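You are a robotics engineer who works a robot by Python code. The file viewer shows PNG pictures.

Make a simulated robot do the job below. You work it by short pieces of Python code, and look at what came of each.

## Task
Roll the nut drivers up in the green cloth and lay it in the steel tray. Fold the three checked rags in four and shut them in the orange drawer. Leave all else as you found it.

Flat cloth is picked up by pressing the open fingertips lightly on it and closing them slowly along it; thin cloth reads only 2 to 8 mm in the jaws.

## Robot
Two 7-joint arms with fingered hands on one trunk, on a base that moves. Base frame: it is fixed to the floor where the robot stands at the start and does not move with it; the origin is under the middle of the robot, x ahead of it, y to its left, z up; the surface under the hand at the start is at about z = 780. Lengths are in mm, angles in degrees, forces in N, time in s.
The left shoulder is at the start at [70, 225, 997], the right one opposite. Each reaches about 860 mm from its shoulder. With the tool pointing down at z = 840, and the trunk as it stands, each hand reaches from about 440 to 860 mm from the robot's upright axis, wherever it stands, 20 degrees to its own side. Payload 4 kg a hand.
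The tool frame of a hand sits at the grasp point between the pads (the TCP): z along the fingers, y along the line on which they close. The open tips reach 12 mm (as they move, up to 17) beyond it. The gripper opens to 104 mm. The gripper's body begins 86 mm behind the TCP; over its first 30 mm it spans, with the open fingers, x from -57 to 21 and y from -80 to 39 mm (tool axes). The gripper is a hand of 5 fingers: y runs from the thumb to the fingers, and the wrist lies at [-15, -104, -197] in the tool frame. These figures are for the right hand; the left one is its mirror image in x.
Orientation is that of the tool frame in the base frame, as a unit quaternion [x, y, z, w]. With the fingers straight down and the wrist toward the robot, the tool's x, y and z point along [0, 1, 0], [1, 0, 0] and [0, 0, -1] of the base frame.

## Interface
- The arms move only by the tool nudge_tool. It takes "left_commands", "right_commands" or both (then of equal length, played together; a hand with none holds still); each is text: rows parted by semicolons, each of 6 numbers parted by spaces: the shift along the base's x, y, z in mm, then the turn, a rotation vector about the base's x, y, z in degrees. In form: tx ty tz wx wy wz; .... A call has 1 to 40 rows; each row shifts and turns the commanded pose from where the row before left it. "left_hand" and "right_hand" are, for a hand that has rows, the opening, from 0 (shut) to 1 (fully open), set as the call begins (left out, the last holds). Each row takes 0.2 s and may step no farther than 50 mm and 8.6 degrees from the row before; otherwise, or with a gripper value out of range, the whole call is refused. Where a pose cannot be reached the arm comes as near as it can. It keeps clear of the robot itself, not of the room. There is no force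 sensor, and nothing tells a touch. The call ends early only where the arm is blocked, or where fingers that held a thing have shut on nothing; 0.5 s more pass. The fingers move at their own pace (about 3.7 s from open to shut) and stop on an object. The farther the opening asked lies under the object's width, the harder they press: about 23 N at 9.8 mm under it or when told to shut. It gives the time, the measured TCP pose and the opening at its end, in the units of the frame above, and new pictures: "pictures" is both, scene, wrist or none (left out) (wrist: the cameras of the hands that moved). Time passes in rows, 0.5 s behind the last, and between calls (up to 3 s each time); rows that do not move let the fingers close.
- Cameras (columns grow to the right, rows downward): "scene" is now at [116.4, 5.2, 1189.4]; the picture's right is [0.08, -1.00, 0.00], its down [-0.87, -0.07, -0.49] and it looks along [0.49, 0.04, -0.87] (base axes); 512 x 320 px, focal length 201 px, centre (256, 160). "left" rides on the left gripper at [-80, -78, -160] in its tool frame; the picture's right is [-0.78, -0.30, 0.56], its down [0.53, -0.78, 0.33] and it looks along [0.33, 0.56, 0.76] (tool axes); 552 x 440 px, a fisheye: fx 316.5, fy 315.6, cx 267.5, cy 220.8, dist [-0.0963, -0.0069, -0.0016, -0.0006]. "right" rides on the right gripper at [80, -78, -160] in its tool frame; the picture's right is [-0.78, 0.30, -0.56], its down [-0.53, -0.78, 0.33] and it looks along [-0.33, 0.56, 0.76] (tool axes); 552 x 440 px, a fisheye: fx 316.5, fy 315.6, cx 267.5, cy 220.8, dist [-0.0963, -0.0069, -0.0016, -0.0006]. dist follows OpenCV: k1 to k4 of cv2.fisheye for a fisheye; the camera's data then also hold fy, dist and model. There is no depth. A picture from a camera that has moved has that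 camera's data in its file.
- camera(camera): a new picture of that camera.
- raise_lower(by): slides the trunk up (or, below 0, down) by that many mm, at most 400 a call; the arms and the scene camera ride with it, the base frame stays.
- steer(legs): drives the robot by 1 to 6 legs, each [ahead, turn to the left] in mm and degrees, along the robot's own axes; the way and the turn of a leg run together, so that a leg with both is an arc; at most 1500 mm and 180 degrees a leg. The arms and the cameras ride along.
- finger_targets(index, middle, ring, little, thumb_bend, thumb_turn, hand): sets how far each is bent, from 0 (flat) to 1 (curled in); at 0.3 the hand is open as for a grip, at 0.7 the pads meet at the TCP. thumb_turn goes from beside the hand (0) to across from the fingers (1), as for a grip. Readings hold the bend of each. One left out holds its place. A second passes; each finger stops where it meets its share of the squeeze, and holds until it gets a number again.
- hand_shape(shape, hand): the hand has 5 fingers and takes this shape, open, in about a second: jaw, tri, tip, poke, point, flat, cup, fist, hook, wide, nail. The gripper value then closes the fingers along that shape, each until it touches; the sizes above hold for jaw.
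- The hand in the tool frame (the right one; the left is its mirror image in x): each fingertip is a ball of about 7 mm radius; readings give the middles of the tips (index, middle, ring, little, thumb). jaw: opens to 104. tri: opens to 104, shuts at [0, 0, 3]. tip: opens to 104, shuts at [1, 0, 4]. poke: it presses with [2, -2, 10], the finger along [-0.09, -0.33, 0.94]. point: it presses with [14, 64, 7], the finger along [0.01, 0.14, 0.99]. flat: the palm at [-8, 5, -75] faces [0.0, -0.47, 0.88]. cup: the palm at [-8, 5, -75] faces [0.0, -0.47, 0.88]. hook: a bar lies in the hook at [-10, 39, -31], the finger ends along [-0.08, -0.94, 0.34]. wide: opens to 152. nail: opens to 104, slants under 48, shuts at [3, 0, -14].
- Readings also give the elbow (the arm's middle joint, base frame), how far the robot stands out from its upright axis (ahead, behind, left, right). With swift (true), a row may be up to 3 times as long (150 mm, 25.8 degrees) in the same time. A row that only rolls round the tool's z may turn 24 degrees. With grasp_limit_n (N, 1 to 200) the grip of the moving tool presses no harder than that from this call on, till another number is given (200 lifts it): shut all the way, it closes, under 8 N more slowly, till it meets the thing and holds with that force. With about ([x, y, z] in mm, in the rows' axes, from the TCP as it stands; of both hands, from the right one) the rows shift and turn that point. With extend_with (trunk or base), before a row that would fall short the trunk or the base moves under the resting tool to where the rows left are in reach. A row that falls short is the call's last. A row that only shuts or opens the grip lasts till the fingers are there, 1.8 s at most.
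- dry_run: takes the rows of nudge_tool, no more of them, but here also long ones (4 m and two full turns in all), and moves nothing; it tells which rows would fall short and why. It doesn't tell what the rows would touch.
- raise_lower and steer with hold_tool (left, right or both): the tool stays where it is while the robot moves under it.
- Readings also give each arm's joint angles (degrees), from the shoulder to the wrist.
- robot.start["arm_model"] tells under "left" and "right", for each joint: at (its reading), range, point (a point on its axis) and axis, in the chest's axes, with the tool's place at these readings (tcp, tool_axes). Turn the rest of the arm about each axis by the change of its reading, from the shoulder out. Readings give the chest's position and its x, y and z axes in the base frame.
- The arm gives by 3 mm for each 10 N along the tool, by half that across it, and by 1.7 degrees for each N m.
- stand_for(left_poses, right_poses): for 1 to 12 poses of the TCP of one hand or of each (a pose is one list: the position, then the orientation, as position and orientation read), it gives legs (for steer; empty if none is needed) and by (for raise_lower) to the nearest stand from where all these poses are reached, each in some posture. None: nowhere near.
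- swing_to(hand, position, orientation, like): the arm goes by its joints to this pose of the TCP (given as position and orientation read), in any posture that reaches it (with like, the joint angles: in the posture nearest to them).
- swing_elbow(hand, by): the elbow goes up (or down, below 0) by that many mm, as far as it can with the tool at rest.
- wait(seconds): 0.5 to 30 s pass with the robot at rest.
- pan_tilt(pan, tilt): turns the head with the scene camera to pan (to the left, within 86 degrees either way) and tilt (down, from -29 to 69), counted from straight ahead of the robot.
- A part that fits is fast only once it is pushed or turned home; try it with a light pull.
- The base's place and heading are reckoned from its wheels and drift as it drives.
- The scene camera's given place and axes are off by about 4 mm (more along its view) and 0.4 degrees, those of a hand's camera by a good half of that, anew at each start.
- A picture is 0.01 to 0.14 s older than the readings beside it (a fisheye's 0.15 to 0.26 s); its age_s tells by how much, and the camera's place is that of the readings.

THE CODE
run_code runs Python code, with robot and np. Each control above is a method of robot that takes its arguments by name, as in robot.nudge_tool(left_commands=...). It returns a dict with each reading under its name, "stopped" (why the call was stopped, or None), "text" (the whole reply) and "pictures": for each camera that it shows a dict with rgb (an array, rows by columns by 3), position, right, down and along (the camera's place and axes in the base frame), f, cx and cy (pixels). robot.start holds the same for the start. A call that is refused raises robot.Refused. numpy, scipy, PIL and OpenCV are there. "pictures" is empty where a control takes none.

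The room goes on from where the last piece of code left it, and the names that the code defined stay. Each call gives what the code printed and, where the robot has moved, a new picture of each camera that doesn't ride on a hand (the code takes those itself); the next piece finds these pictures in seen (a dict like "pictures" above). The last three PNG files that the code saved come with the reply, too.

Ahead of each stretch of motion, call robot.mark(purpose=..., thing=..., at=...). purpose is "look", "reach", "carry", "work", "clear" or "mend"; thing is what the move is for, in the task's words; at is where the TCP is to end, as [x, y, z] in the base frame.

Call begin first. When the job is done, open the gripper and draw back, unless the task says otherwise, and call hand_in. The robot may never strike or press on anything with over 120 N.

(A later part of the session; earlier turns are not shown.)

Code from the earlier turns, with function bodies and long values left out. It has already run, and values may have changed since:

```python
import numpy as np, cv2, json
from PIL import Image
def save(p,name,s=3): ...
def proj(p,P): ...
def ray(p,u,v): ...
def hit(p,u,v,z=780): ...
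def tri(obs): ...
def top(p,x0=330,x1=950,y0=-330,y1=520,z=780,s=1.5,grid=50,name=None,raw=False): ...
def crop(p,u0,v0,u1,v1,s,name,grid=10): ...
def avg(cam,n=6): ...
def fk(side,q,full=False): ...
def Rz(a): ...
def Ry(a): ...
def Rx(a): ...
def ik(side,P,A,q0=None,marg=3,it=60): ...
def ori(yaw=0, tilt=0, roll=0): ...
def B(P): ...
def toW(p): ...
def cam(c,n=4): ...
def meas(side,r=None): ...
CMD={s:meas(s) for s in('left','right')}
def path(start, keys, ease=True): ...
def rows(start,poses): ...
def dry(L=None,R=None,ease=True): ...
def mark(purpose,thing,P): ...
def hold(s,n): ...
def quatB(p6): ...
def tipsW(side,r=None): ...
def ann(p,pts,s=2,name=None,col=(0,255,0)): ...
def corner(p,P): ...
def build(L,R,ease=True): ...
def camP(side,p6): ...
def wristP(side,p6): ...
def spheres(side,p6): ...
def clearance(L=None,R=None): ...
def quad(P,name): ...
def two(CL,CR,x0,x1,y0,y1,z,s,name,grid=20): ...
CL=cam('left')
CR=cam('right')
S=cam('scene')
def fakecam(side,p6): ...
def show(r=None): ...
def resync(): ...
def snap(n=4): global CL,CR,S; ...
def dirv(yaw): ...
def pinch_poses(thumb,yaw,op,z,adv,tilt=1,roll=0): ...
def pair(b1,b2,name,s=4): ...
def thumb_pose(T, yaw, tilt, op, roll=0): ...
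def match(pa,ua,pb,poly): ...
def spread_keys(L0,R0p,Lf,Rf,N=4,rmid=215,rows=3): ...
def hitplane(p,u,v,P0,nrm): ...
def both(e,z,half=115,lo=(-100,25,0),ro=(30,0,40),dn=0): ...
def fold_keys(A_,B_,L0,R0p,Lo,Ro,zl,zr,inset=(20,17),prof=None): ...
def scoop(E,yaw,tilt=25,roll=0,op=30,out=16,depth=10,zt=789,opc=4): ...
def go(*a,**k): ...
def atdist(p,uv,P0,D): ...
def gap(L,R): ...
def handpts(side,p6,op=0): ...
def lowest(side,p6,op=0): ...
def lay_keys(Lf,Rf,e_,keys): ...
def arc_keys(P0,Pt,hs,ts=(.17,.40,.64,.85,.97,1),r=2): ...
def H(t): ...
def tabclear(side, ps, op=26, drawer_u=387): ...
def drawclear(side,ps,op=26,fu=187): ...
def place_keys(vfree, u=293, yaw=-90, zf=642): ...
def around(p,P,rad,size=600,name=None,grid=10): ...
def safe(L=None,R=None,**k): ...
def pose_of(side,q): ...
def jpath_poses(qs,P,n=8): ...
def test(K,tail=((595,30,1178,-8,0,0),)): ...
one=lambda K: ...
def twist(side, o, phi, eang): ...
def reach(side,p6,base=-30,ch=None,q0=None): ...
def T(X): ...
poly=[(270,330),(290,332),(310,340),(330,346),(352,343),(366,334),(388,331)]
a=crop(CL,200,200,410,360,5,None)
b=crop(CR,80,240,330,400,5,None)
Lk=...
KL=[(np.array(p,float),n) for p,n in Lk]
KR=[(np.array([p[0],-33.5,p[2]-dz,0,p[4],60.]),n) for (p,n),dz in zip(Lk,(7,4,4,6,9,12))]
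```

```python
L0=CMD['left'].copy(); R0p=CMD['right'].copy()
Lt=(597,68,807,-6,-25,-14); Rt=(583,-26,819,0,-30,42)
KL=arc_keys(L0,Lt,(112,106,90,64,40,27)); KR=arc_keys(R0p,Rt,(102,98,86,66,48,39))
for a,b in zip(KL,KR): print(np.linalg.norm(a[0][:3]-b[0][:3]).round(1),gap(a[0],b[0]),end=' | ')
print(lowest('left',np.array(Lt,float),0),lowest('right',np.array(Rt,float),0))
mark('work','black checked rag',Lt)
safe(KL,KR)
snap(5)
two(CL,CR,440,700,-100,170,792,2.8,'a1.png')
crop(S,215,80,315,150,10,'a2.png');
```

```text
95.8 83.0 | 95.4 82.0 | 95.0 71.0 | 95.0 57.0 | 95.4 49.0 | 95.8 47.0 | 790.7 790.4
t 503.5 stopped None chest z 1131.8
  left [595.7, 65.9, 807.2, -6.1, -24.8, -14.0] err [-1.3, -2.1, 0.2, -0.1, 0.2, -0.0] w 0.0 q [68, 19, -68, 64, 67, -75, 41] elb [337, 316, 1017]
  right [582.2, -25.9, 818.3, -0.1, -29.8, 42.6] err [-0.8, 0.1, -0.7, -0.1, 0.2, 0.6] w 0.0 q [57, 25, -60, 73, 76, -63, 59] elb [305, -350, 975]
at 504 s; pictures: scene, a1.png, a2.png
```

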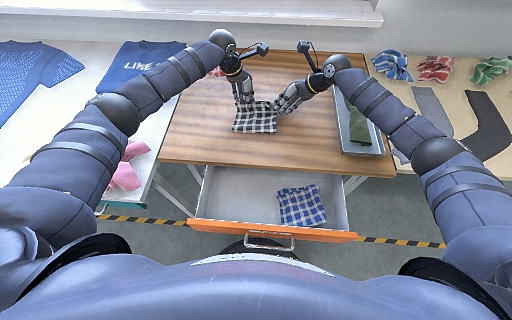

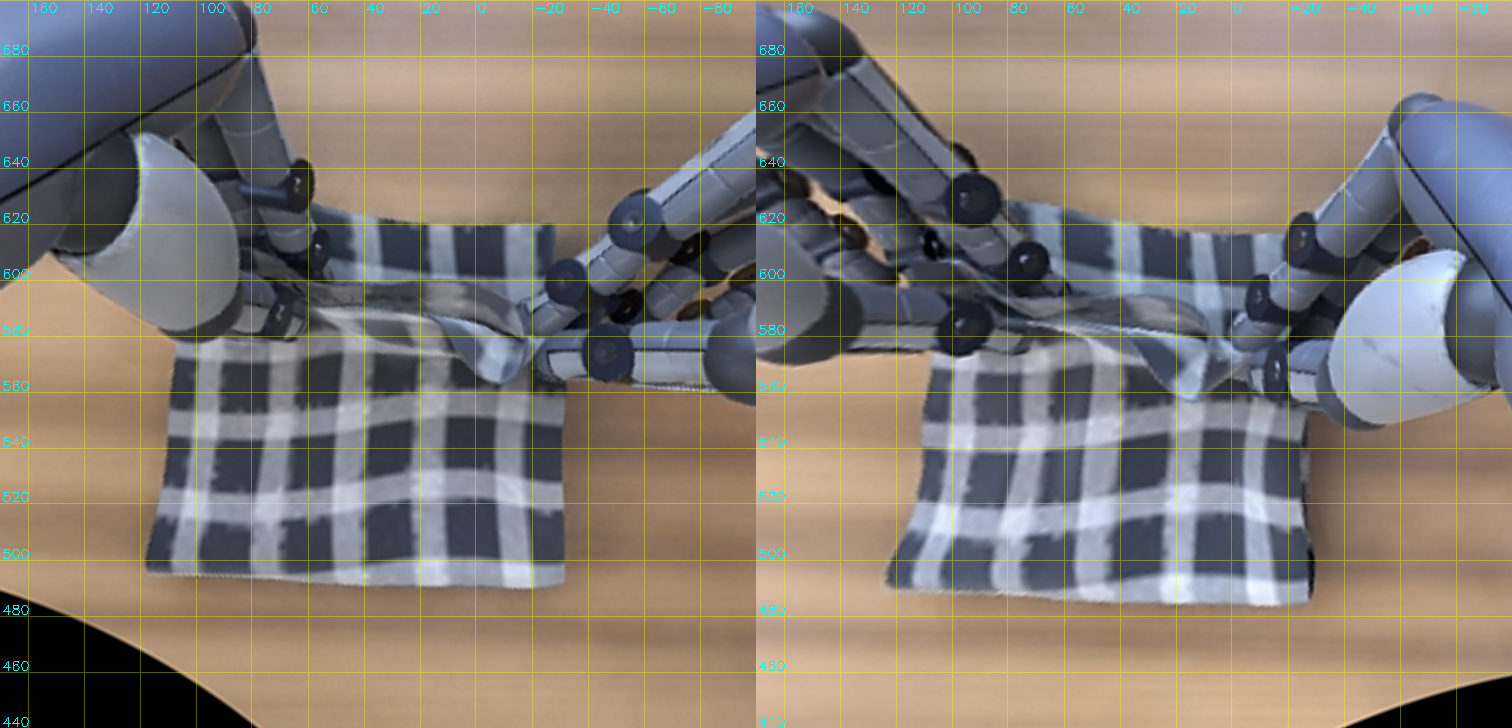

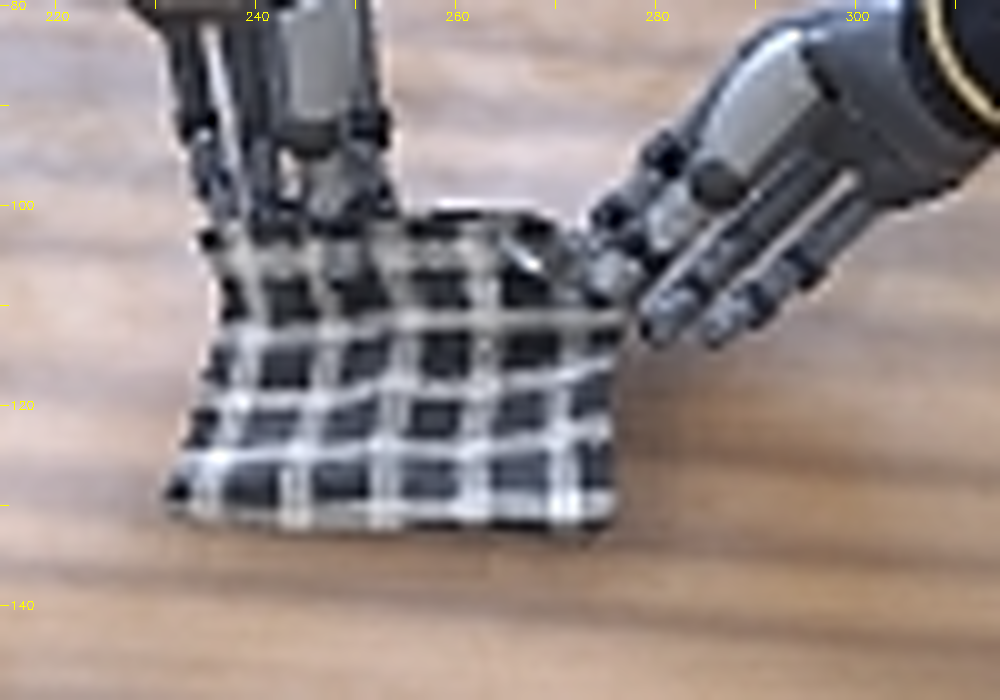

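```python
L0=CMD['left'].copy(); R0p=CMD['right'].copy()
P0,P1=pinch_poses((488-16,42),0,46,794.5,19,tilt=5)
KL=[(L0+[5,1,2,0,0,0],3),(L0+[24,4,8,0,0,0],2),(L0+[34,8,48,0,6,2],3),(np.array([560,60,875,0,-4,-4.]),4),(P0+[0,0,45,0,0,0],4)]
KR=[(R0p+[5,-2,1,0,0,0],3),(R0p+[26,-10,8,0,0,0],2),(R0p+[32,-55,52,0,6,0],3),(np.array([560,-150,915,5,-10,36.]),4),(np.array([520,-200,940,10,0,32.]),4)]
print(clearance(KL,KR))
mark('clear','black checked rag',KL[-1][0])
safe(KL,KR,lh=30,rh=26)
snap(5)
two(CL,CR,440,700,-100,170,792,2.8,'a1.png')
Image.fromarray(np.hstack([around(CR,(555,40,790),130,750),around(S,(555,40,790),130,750)])).save('a2.png')
```

```text
[48, 49, 50, 54, 61, 73, 90, 107, 117, 121, 124, 129, 140, 151, 155, 159]
t 507.2 stopped None chest z 1131.0
  left [502.1, 41.3, 840.2, -0.1, 5.3, -0.1] err [-0.4, -0.7, 0.7, -0.1, 0.3, -0.1] w 30.7 q [66, 28, -83, 112, 27, -88, 81] elb [318, 361, 1012]
  right [519.7, -200.3, 940.3, 9.9, -0.3, 32.2] err [-0.3, -0.3, 0.3, -0.1, -0.3, 0.2] w 25.9 q [53, 61, -48, 108, 82, -56, 38] elb [188, -508, 1038]
at 507 s; pictures: scene, a1.png, a2.png
```

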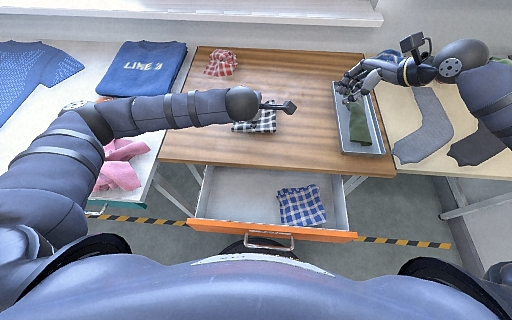

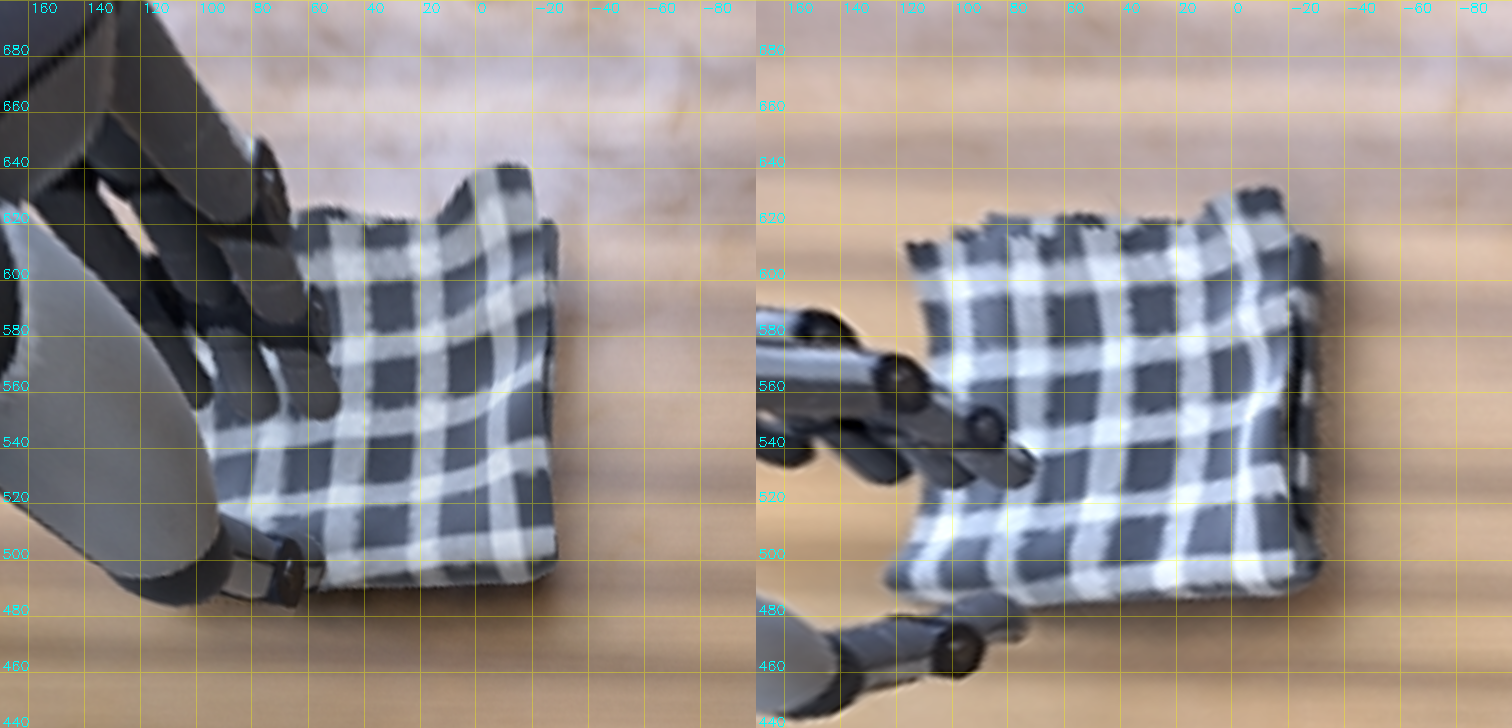

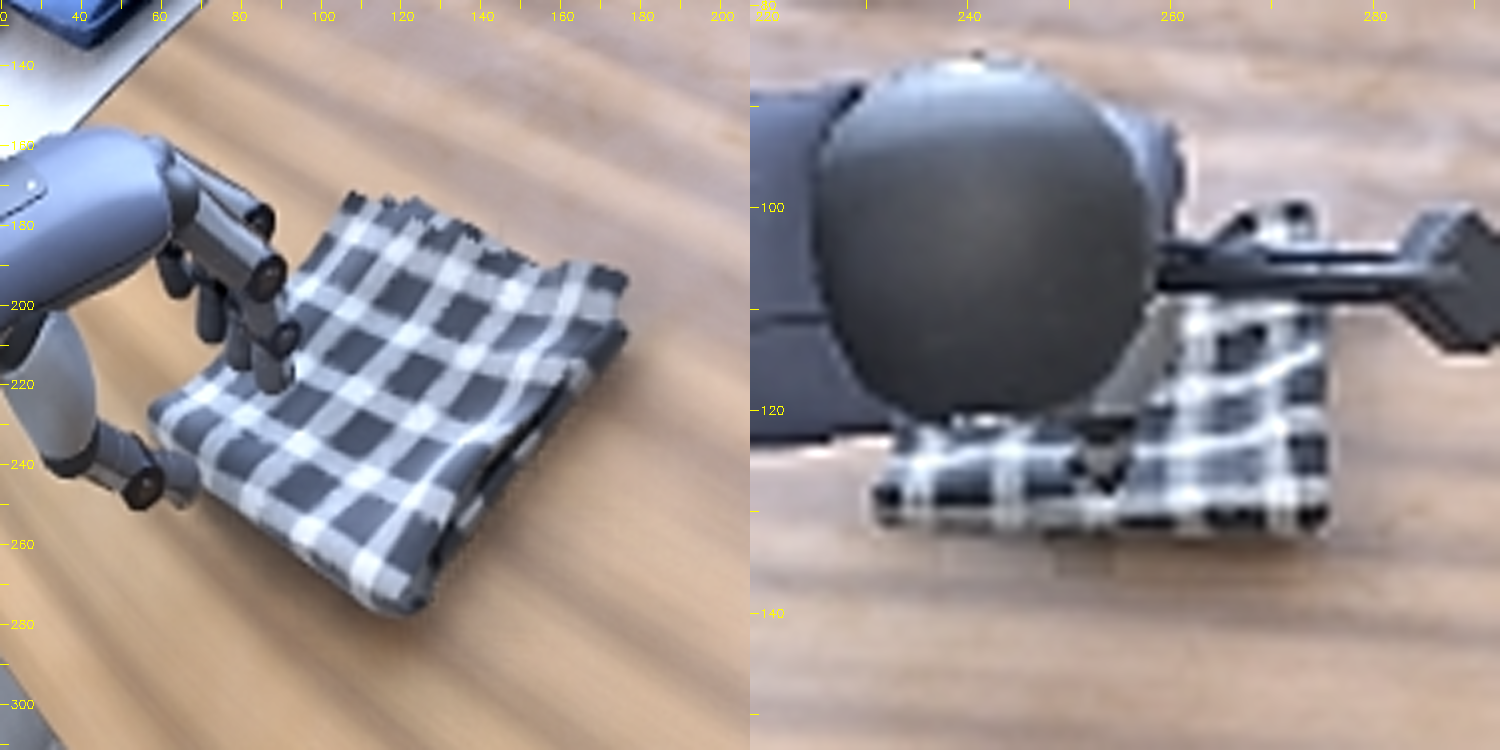

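```python
P0,P1=pinch_poses((486.5-16,40),0,46,794.5,19,tilt=5)
mark('reach','black checked rag',P1)
safe([(P0,4)],lh=46)
safe([(P1,8),(P1,2)],lh=0,grasp_limit_n=14,ease=False)
snap(5)
Image.fromarray(np.hstack([around(CL,P1[:3]+[25,0,0],110,750),around(CR,P1[:3]+[25,0,0],110,750)])).save('a1.png')
top(S,180,420,-280,230,645,2.5,20,'a2.png');
```

```text
t 508.3 stopped None chest z 1132.3
  left [501.2, 39.5, 794.6, -0.1, 5.2, 0.0] err [0.2, -0.5, 0.1, -0.1, 0.2, 0.0] w 44.8 q [62, 27, -86, 108, 22, -83, 83] elb [310, 358, 993]
  right [519.8, -200.2, 940.2, 9.8, -0.4, 32.2] err [-0.2, -0.2, 0.2, -0.2, -0.4, 0.2] w 25.9 q [53, 61, -48, 107, 82, -56, 38] elb [188, -508, 1039]
t 510.6 stopped None chest z 1132.3
  left [519.6, 39.6, 795.2, -0.1, 5.2, 0.0] err [-0.4, -0.4, 0.7, -0.1, 0.2, 0.0] w 0.0 q [63, 26, -85, 105, 23, -81, 81] elb [313, 354, 995]
  right [519.5, -200.2, 940.4, 9.8, -0.4, 32.2] err [-0.5, -0.2, 0.4, -0.2, -0.4, 0.2] w 25.9 q [53, 61, -48, 107, 82, -56, 38] elb [188, -508, 1039]
at 511 s; pictures: scene, a1.png, a2.png
```

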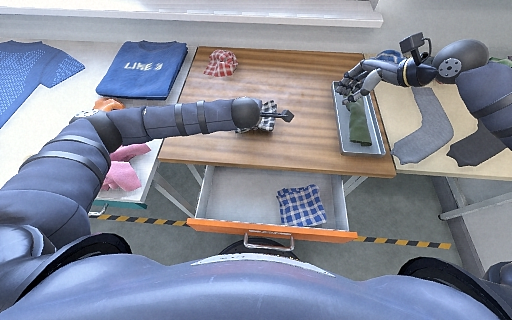

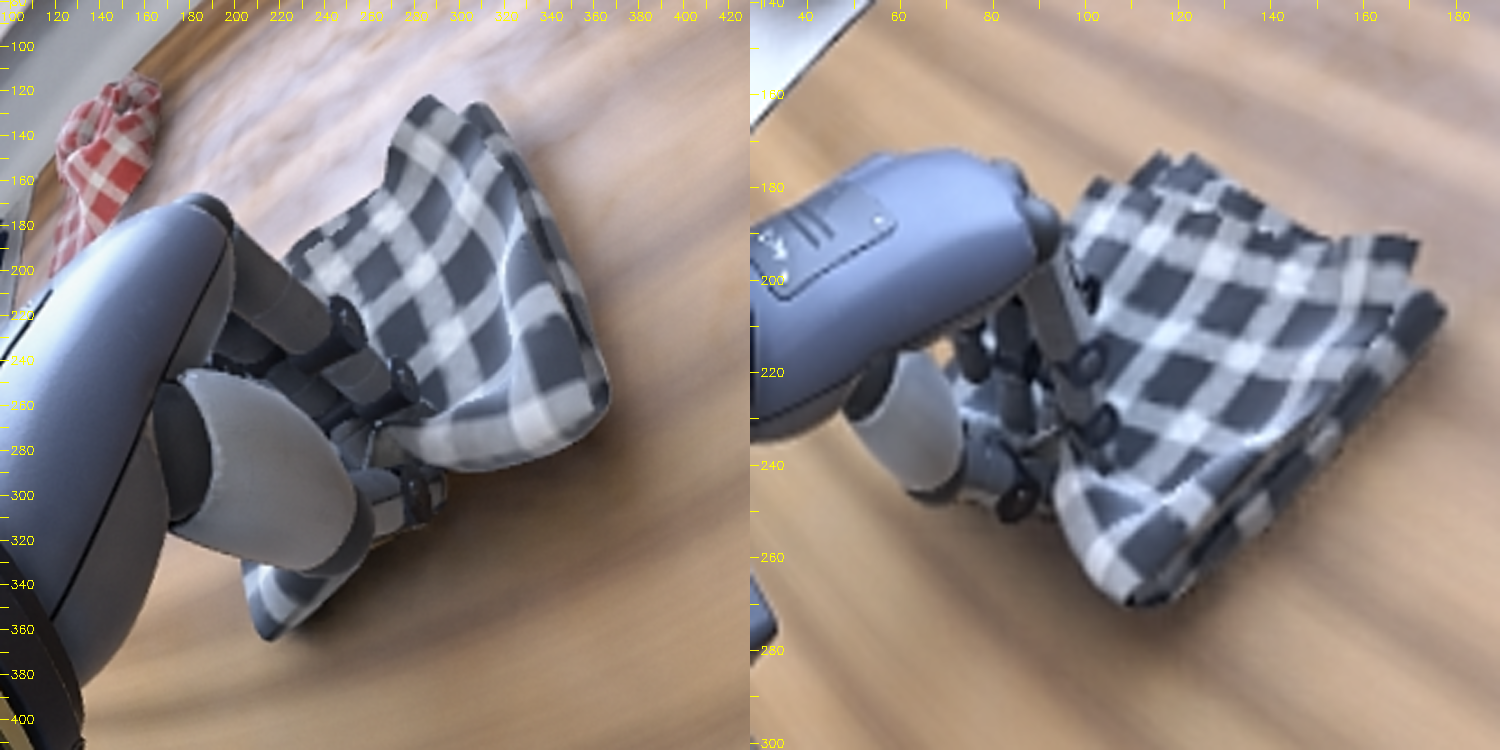

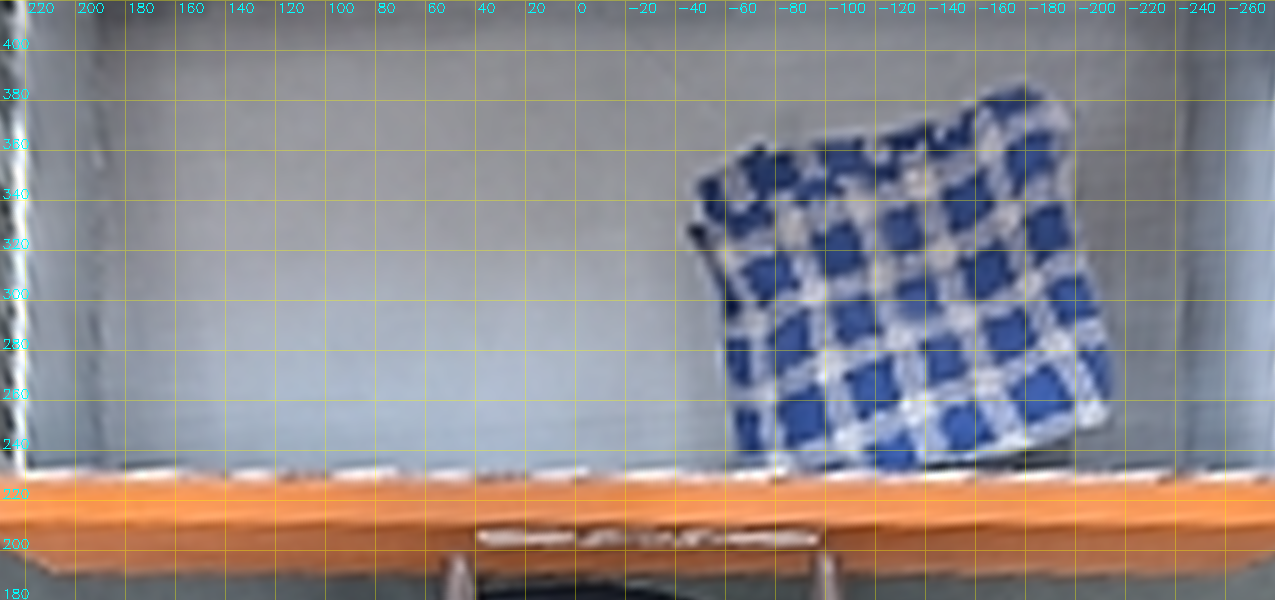

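```python
KL=[(np.array([524,40,828,0,5,0.]),3),(np.array([520,50,905,-8,3,0.]),4),(np.array([420,90,930,-45,0,0.]),6),(np.array([312,120,900,-84,0,0.]),6),(np.array([298,122,850,-88,0,0.]),3)]
mark('carry','black checked rag',(298,30,670))
safe(KL)
```

```text
t 515.4 stopped None chest z 1131.9
  left [297.5, 121.9, 850.3, -88.1, 0.4, -0.2] err [-0.5, -0.1, 0.3, -0.1, 0.4, -0.2] w 0.0 q [61, 64, -78, 135, 85, -54, -23] elb [185, 512, 1058]
  right [519.7, -200.2, 940.4, 9.8, -0.4, 32.2] err [-0.3, -0.2, 0.4, -0.2, -0.4, 0.2] w 25.9 q [53, 61, -48, 107, 82, -56, 38] elb [188, -508, 1039]
at 516 s; pictures: scene
```

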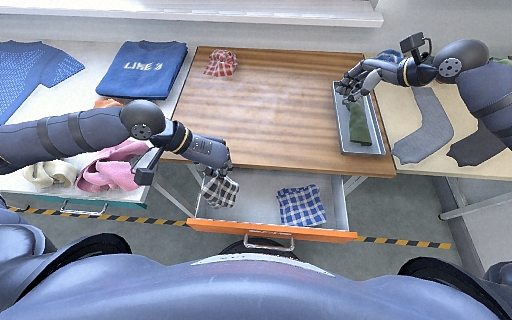

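```python
snap(5)
Pm=meas('left')[:3]
Image.fromarray(np.hstack([around(CL,Pm+[0,0,-50],150,750),around(S,Pm+[0,0,-50],160,750)])).save('a1.png')
ann(CR,[Pm],1.5,'a2.png');
```

```text
at 517 s; pictures: a1.png, a2.png
```

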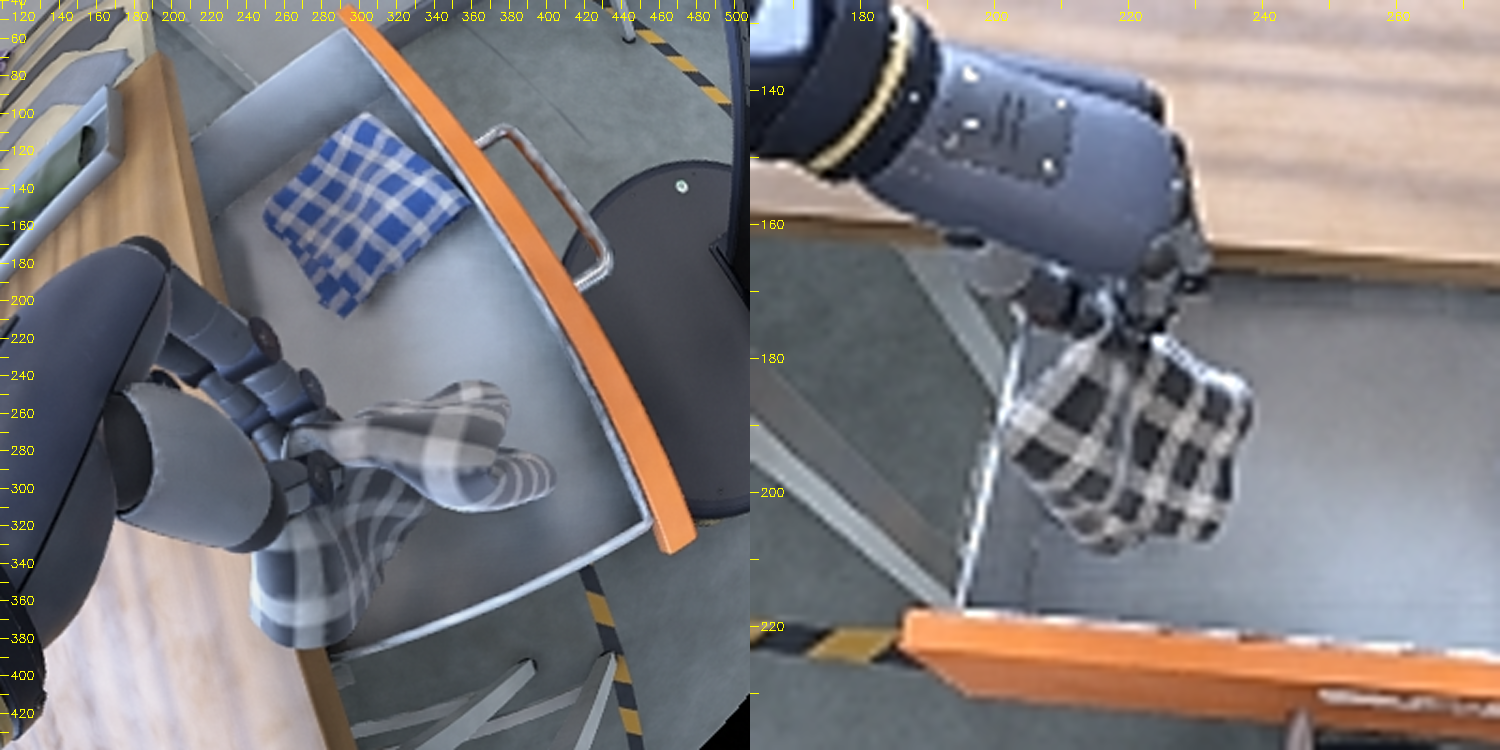

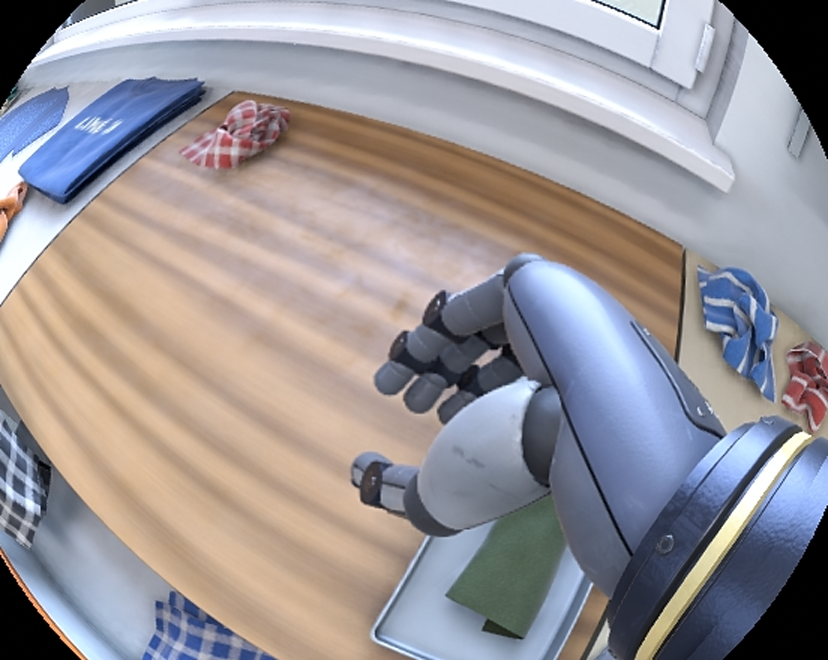

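```python
polyS=[(214,177),(206,184),(201.5,191),(206,199),(213,208),(219,208.5),(225,206),(232,207),(235,198),(238,187),(233,181),(225,177)]
for a in [(243,365),(265,385),(295,380),(315,350),(335,312),(403,295),(378,255),(355,243),(360,310)]:
    m_=match(CL,a,S,polyS); print(a,m_[0],m_[1],m_[2].round(),proj(CR,m_[0]).round())
```

```text
(243, 365) [326.2 152.  829.4] 25.4 [214. 177.] [-12. 286.]
(265, 385) [348.5 165.8 778.4] 25.7 [214. 177.] [  6. 285.]
(295, 380) [369.2 173.6 708.4] 13.5 [214. 177.] [ 30. 291.]
(315, 350) [397.9 136.4 601.7] 0.1 [229. 179.] [ 74. 312.]
(335, 312) [273.8 154.1 833.5] 0.1 [205. 186.] [-23. 307.]
(403, 295) [242.3 145.5 736.7] 1.4 [213. 208.] [  4. 344.]
(378, 255) [234.2 139.  845. ] 0.0 [206. 200.] [-29. 327.]
(355, 243) [237.5 140.6 879.6] 0.1 [203. 193.] [-40. 316.]
(360, 310) [259.3 159.7 831.6] 0.0 [202. 191.] [-26. 312.]
at 517 s; pictures: none, as the robot has not moved
```

```python
KL=[(np.array(p,float),n) for p,n in [((298,122,778,-90,0,0),4),((298,112,750,-90,-2,0),2),((298,86,712,-90,-6,0),3),((298,52,680,-90,-10,0),3),((298,30,669,-90,-12,0),3)]]
print(drawclear('left',build(KL,None)[0]['left'],0))
mark('carry','black checked rag',KL[-1][0])
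safe(KL)
snap(5)
Pm=meas('left')[:3]
Image.fromarray(np.hstack([around(CL,Pm+[0,50,-20],150,750),around(S,Pm+[0,50,-20],160,750)])).save('a1.png')
```

```text
[67, 52, 36, 27, 26, 22, 18, 18, 18, 17, 17, 15, 10, 6, 4]
t 520.1 stopped None chest z 1132.1
  left [298.2, 28.8, 669.9, -90.0, -11.9, -0.0] err [0.2, -1.2, 0.9, -0.0, 0.1, -0.0] w 0.0 q [48, 33, -90, 112, 53, -57, -10] elb [253, 390, 940]
  right [519.7, -200.3, 940.3, 9.8, -0.4, 32.2] err [-0.3, -0.3, 0.3, -0.2, -0.4, 0.2] w 25.9 q [53, 61, -48, 107, 82, -56, 38] elb [188, -508, 1039]
at 520 s; pictures: scene, a1.png
```

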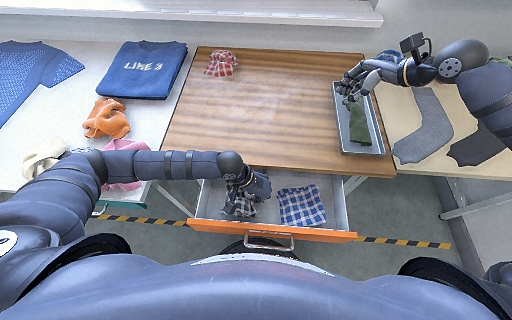

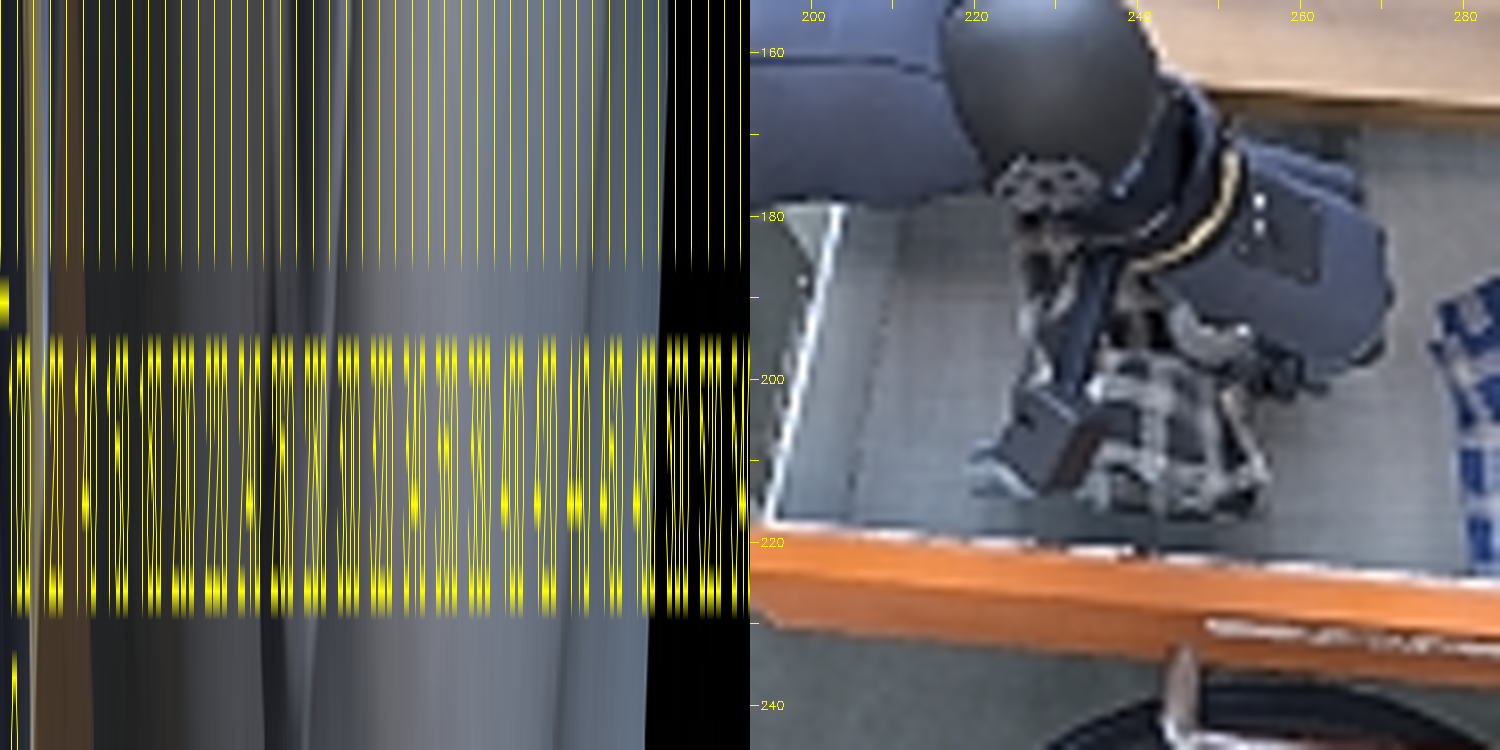

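```python
ann(CL,[],2,'a1.png');
```

```text
at 520 s; pictures: a1.png
```

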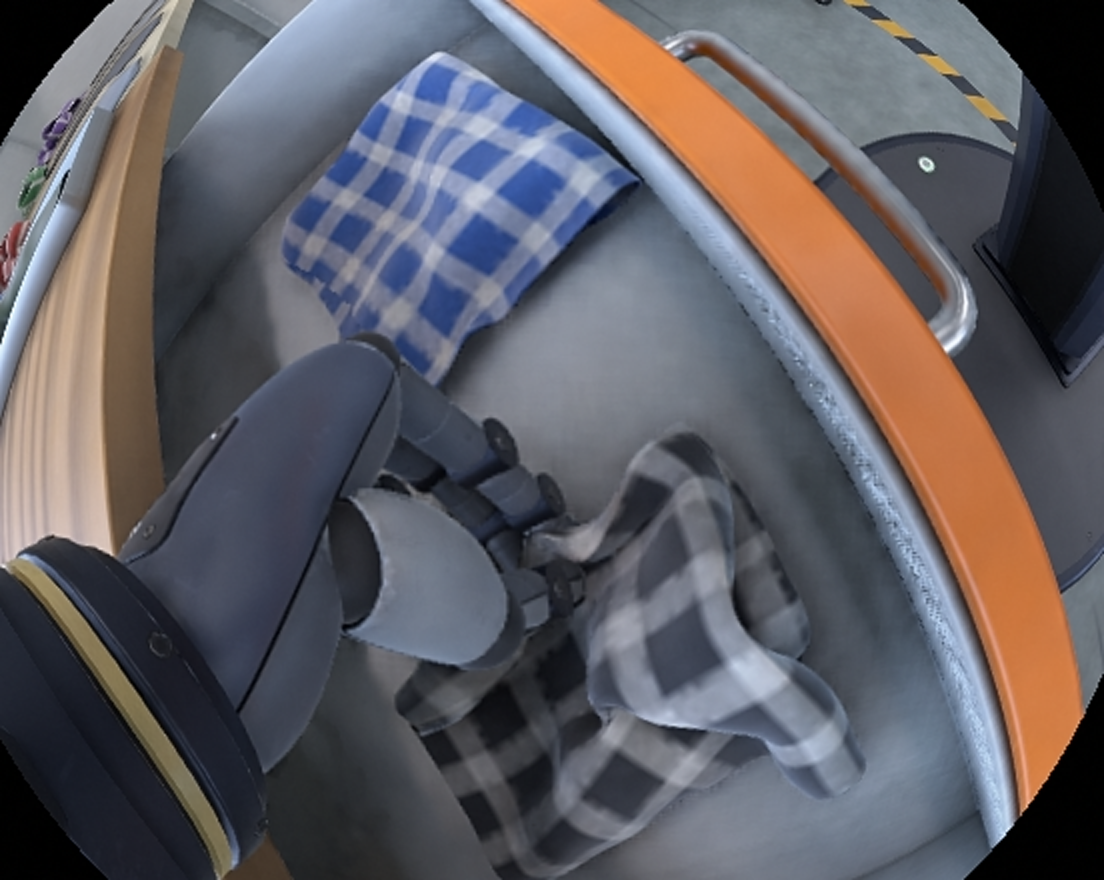

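```python
snap(8)
Image.fromarray(np.hstack([top(CL,200,400,-60,200,655,3.3,20),top(S,200,400,-60,200,655,3.3,20)])).save('a1.png')
crop(CL,180,190,460,440,4,'a2.png');
```

```text
at 520 s; pictures: a1.png, a2.png
```

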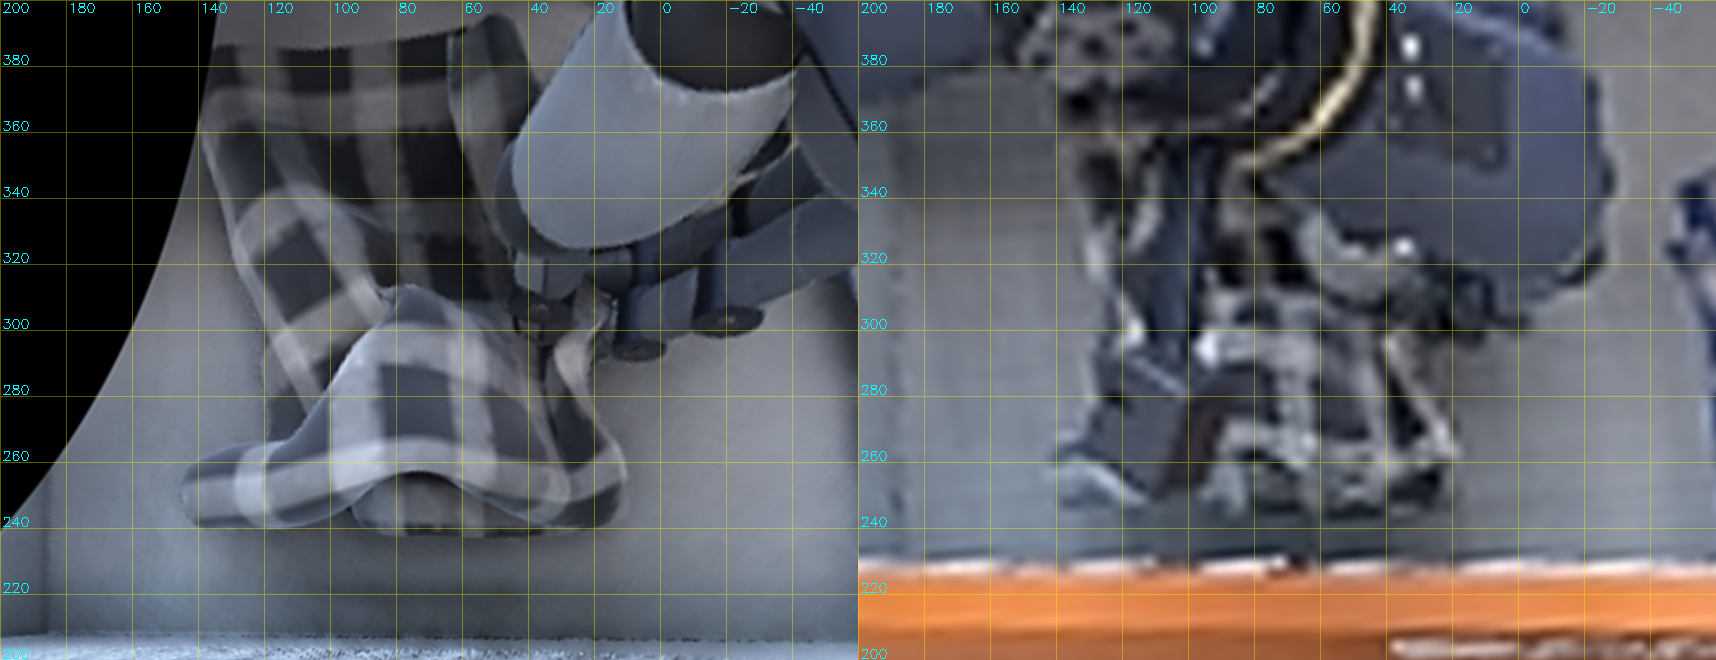

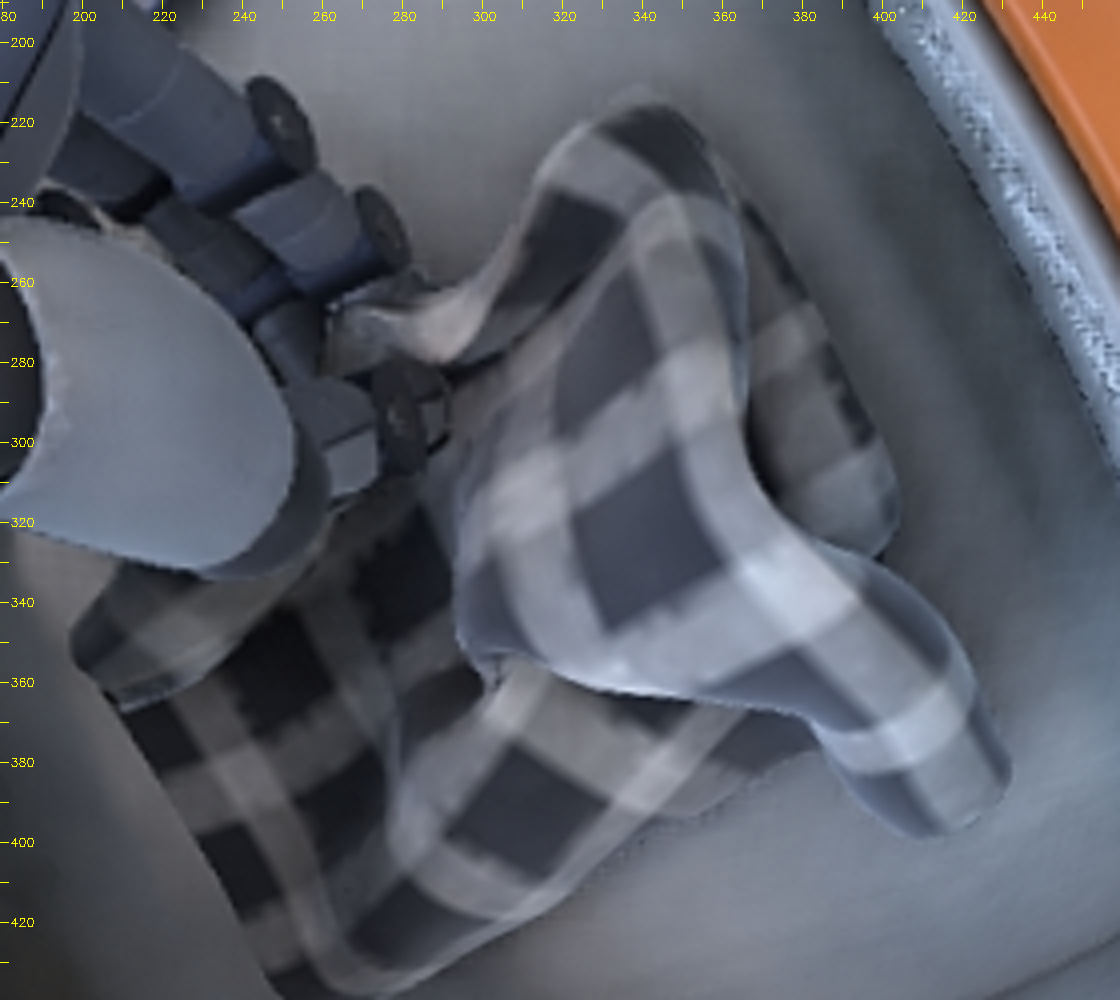

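```python
KL=[(np.array(p,float),n) for p,n in [((298,30,700,-90,-18,0),3),((298,52,750,-90,-26,0),3),((298,92,782,-90,-34,0),4)]]
print(drawclear('left',build(KL,None)[0]['left'],0))
mark('mend','black checked rag',KL[-1][0])
safe(KL)
```

```text
[11, 17, 17, 18, 18, 18, 19, 22, 26, 26]
t 522.6 stopped None chest z 1131.9
  left [297.9, 91.6, 782.8, -90.1, -33.8, 0.0] err [-0.1, -0.4, 0.8, -0.1, 0.2, 0.0] w 0.0 q [64, 31, -89, 124, 64, -89, 2] elb [304, 379, 1004]
  right [519.7, -200.5, 940.2, 9.8, -0.4, 32.2] err [-0.3, -0.5, 0.2, -0.2, -0.4, 0.2] w 25.9 q [53, 61, -48, 107, 82, -56, 38] elb [188, -508, 1039]
at 523 s; pictures: scene
```

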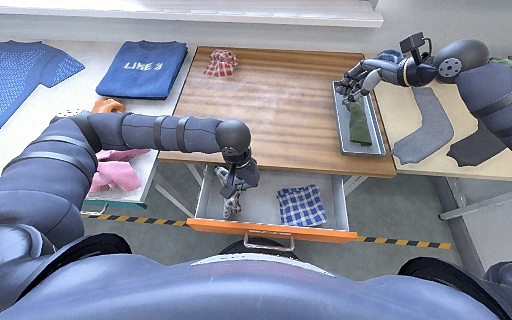

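```python
snap(6)
Image.fromarray(np.hstack([crop(CL,180,180,460,440,3,None),crop(S,195,155,280,233,10,None)])).save('a1.png')
```

```text
at 523 s; pictures: a1.png
```

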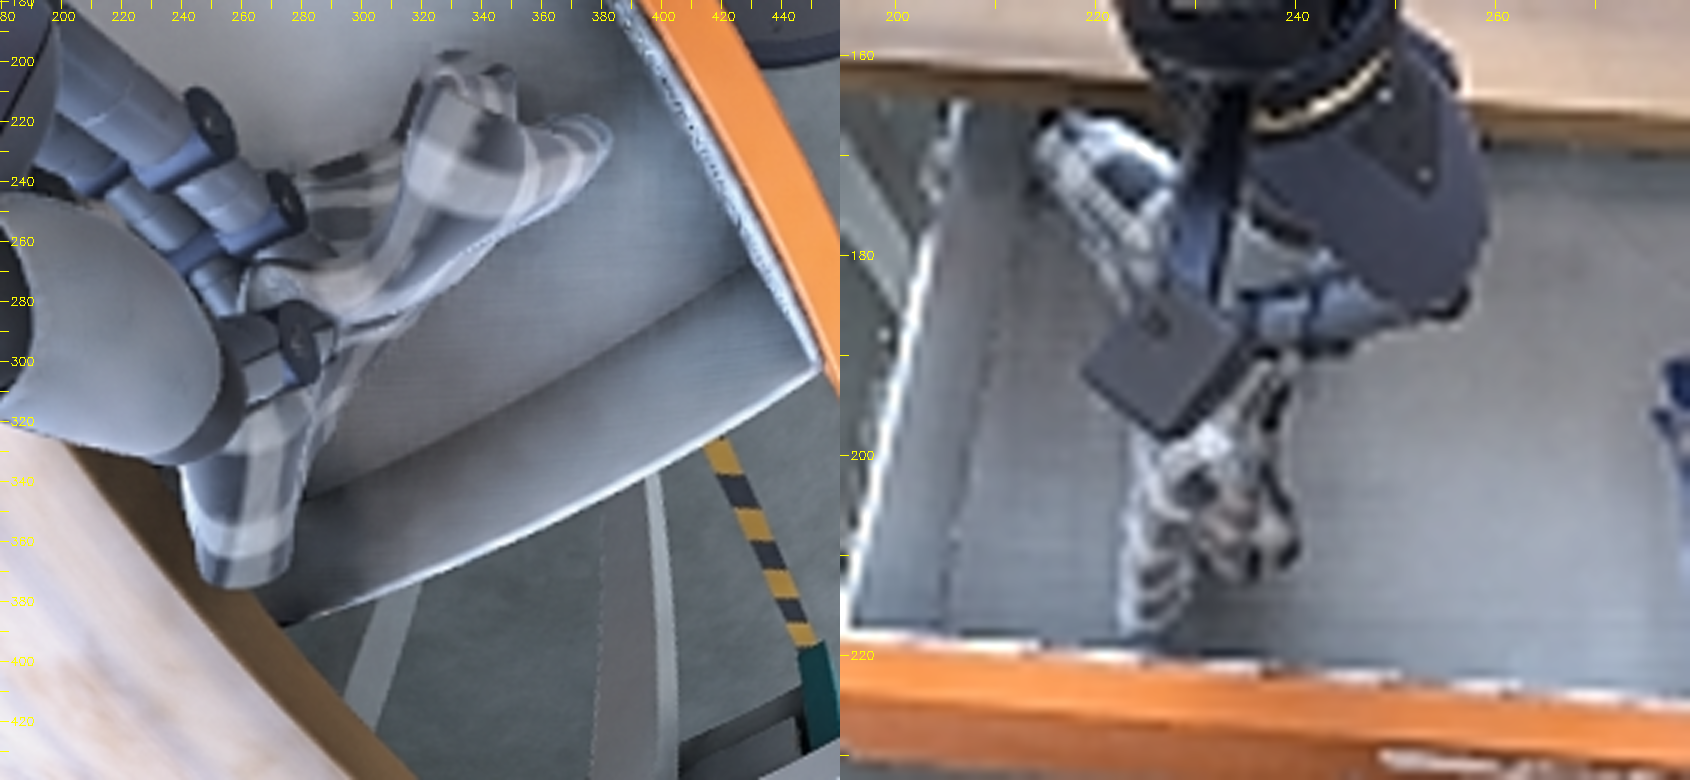

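```python
snap(10)
Image.fromarray(np.hstack([crop(CL,260,180,400,310,7,None),crop(S,212,184,252,221,24.6,None)[:910]])).save('a1.png')
print(CL['position'],S['position'])
print(tri([(CL,384,226),(S,224.5,217.5)]), tri([(CL,335,197),(S,240,209)]), tri([(CL,350,203),(S,236,212.5)]), tri([(CL,262,376),(S,214,168)]))
```

```text
[217.63296773  67.65959916 959.3       ] [  88.06170682    4.73664351 1324.5       ]
(array([226.8, 114. , 701.9]), array([1.3, 1.3])) (array([246.7,  68.8, 731.2]), array([3.8, 3.8])) (array([240.3,  80.3, 715.7]), array([2.6, 2.6])) (array([354.4, 154.6, 778.6]), array([0.1, 0.1]))
at 523 s; pictures: a1.png
```

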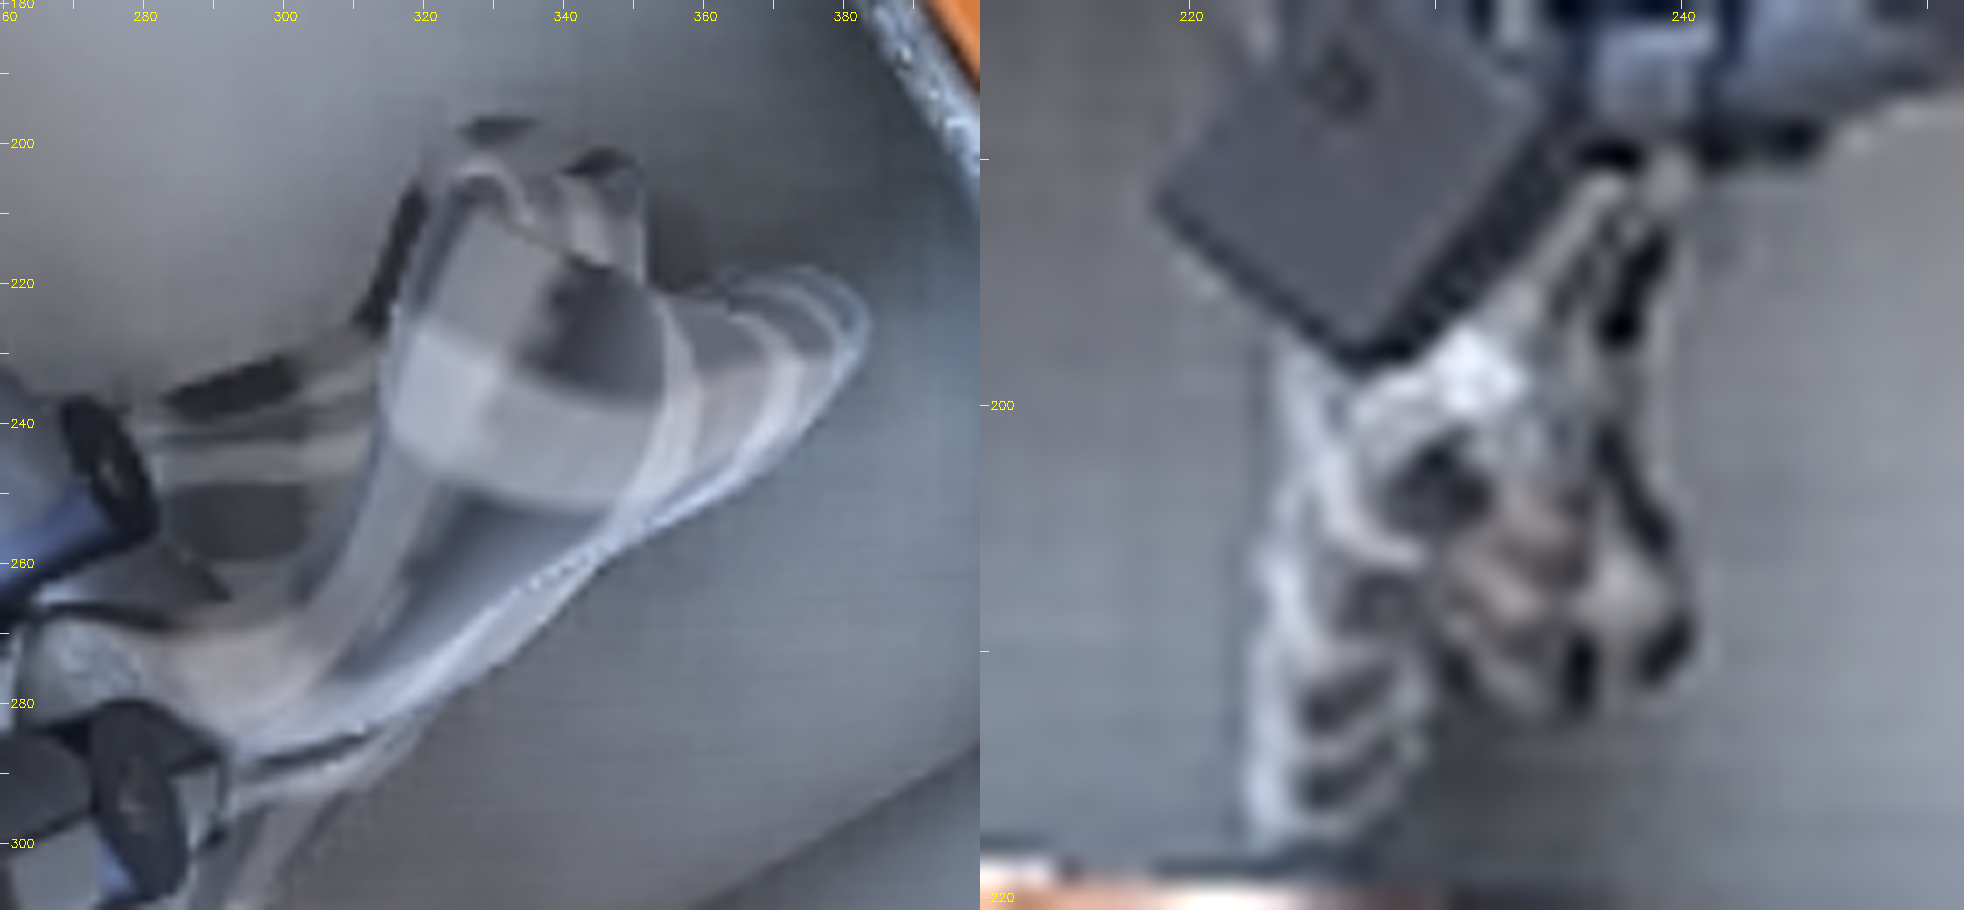

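```python
KL=[(np.array(p,float),n) for p,n in [((300,116,770,-90,-30,0),3),((300,102,752,-90,-28,0),2),((300,56,734,-90,-26,0),3),((300,12,708,-90,-22,0),3),((300,-16,686,-90,-18,0),3)]]
print(drawclear('left',build(KL,None)[0]['left'],0))
mark('mend','black checked rag',KL[-1][0])
safe(KL)
snap(6)
Image.fromarray(np.hstack([top(CL,200,400,-60,200,655,3.3,20),top(S,200,400,-60,200,655,3.3,20)])).save('a1.png')
crop(CL,180,190,460,440,4,'a2.png');
```

```text
[25, 24, 21, 17, 16, 16, 16, 16, 16, 16, 15, 15, 15, 15]
t 526.2 stopped None chest z 1131.6
  left [299.9, -16.5, 685.8, -89.9, -17.7, 0.2] err [-0.1, -0.5, -0.2, 0.1, 0.3, 0.2] w 0.0 q [52, 22, -91, 108, 52, -67, -2] elb [285, 331, 937]
  right [519.8, -200.3, 940.3, 9.8, -0.4, 32.2] err [-0.2, -0.3, 0.3, -0.2, -0.4, 0.2] w 25.9 q [53, 61, -48, 107, 82, -56, 38] elb [188, -508, 1038]
at 526 s; pictures: scene, a1.png, a2.png
```

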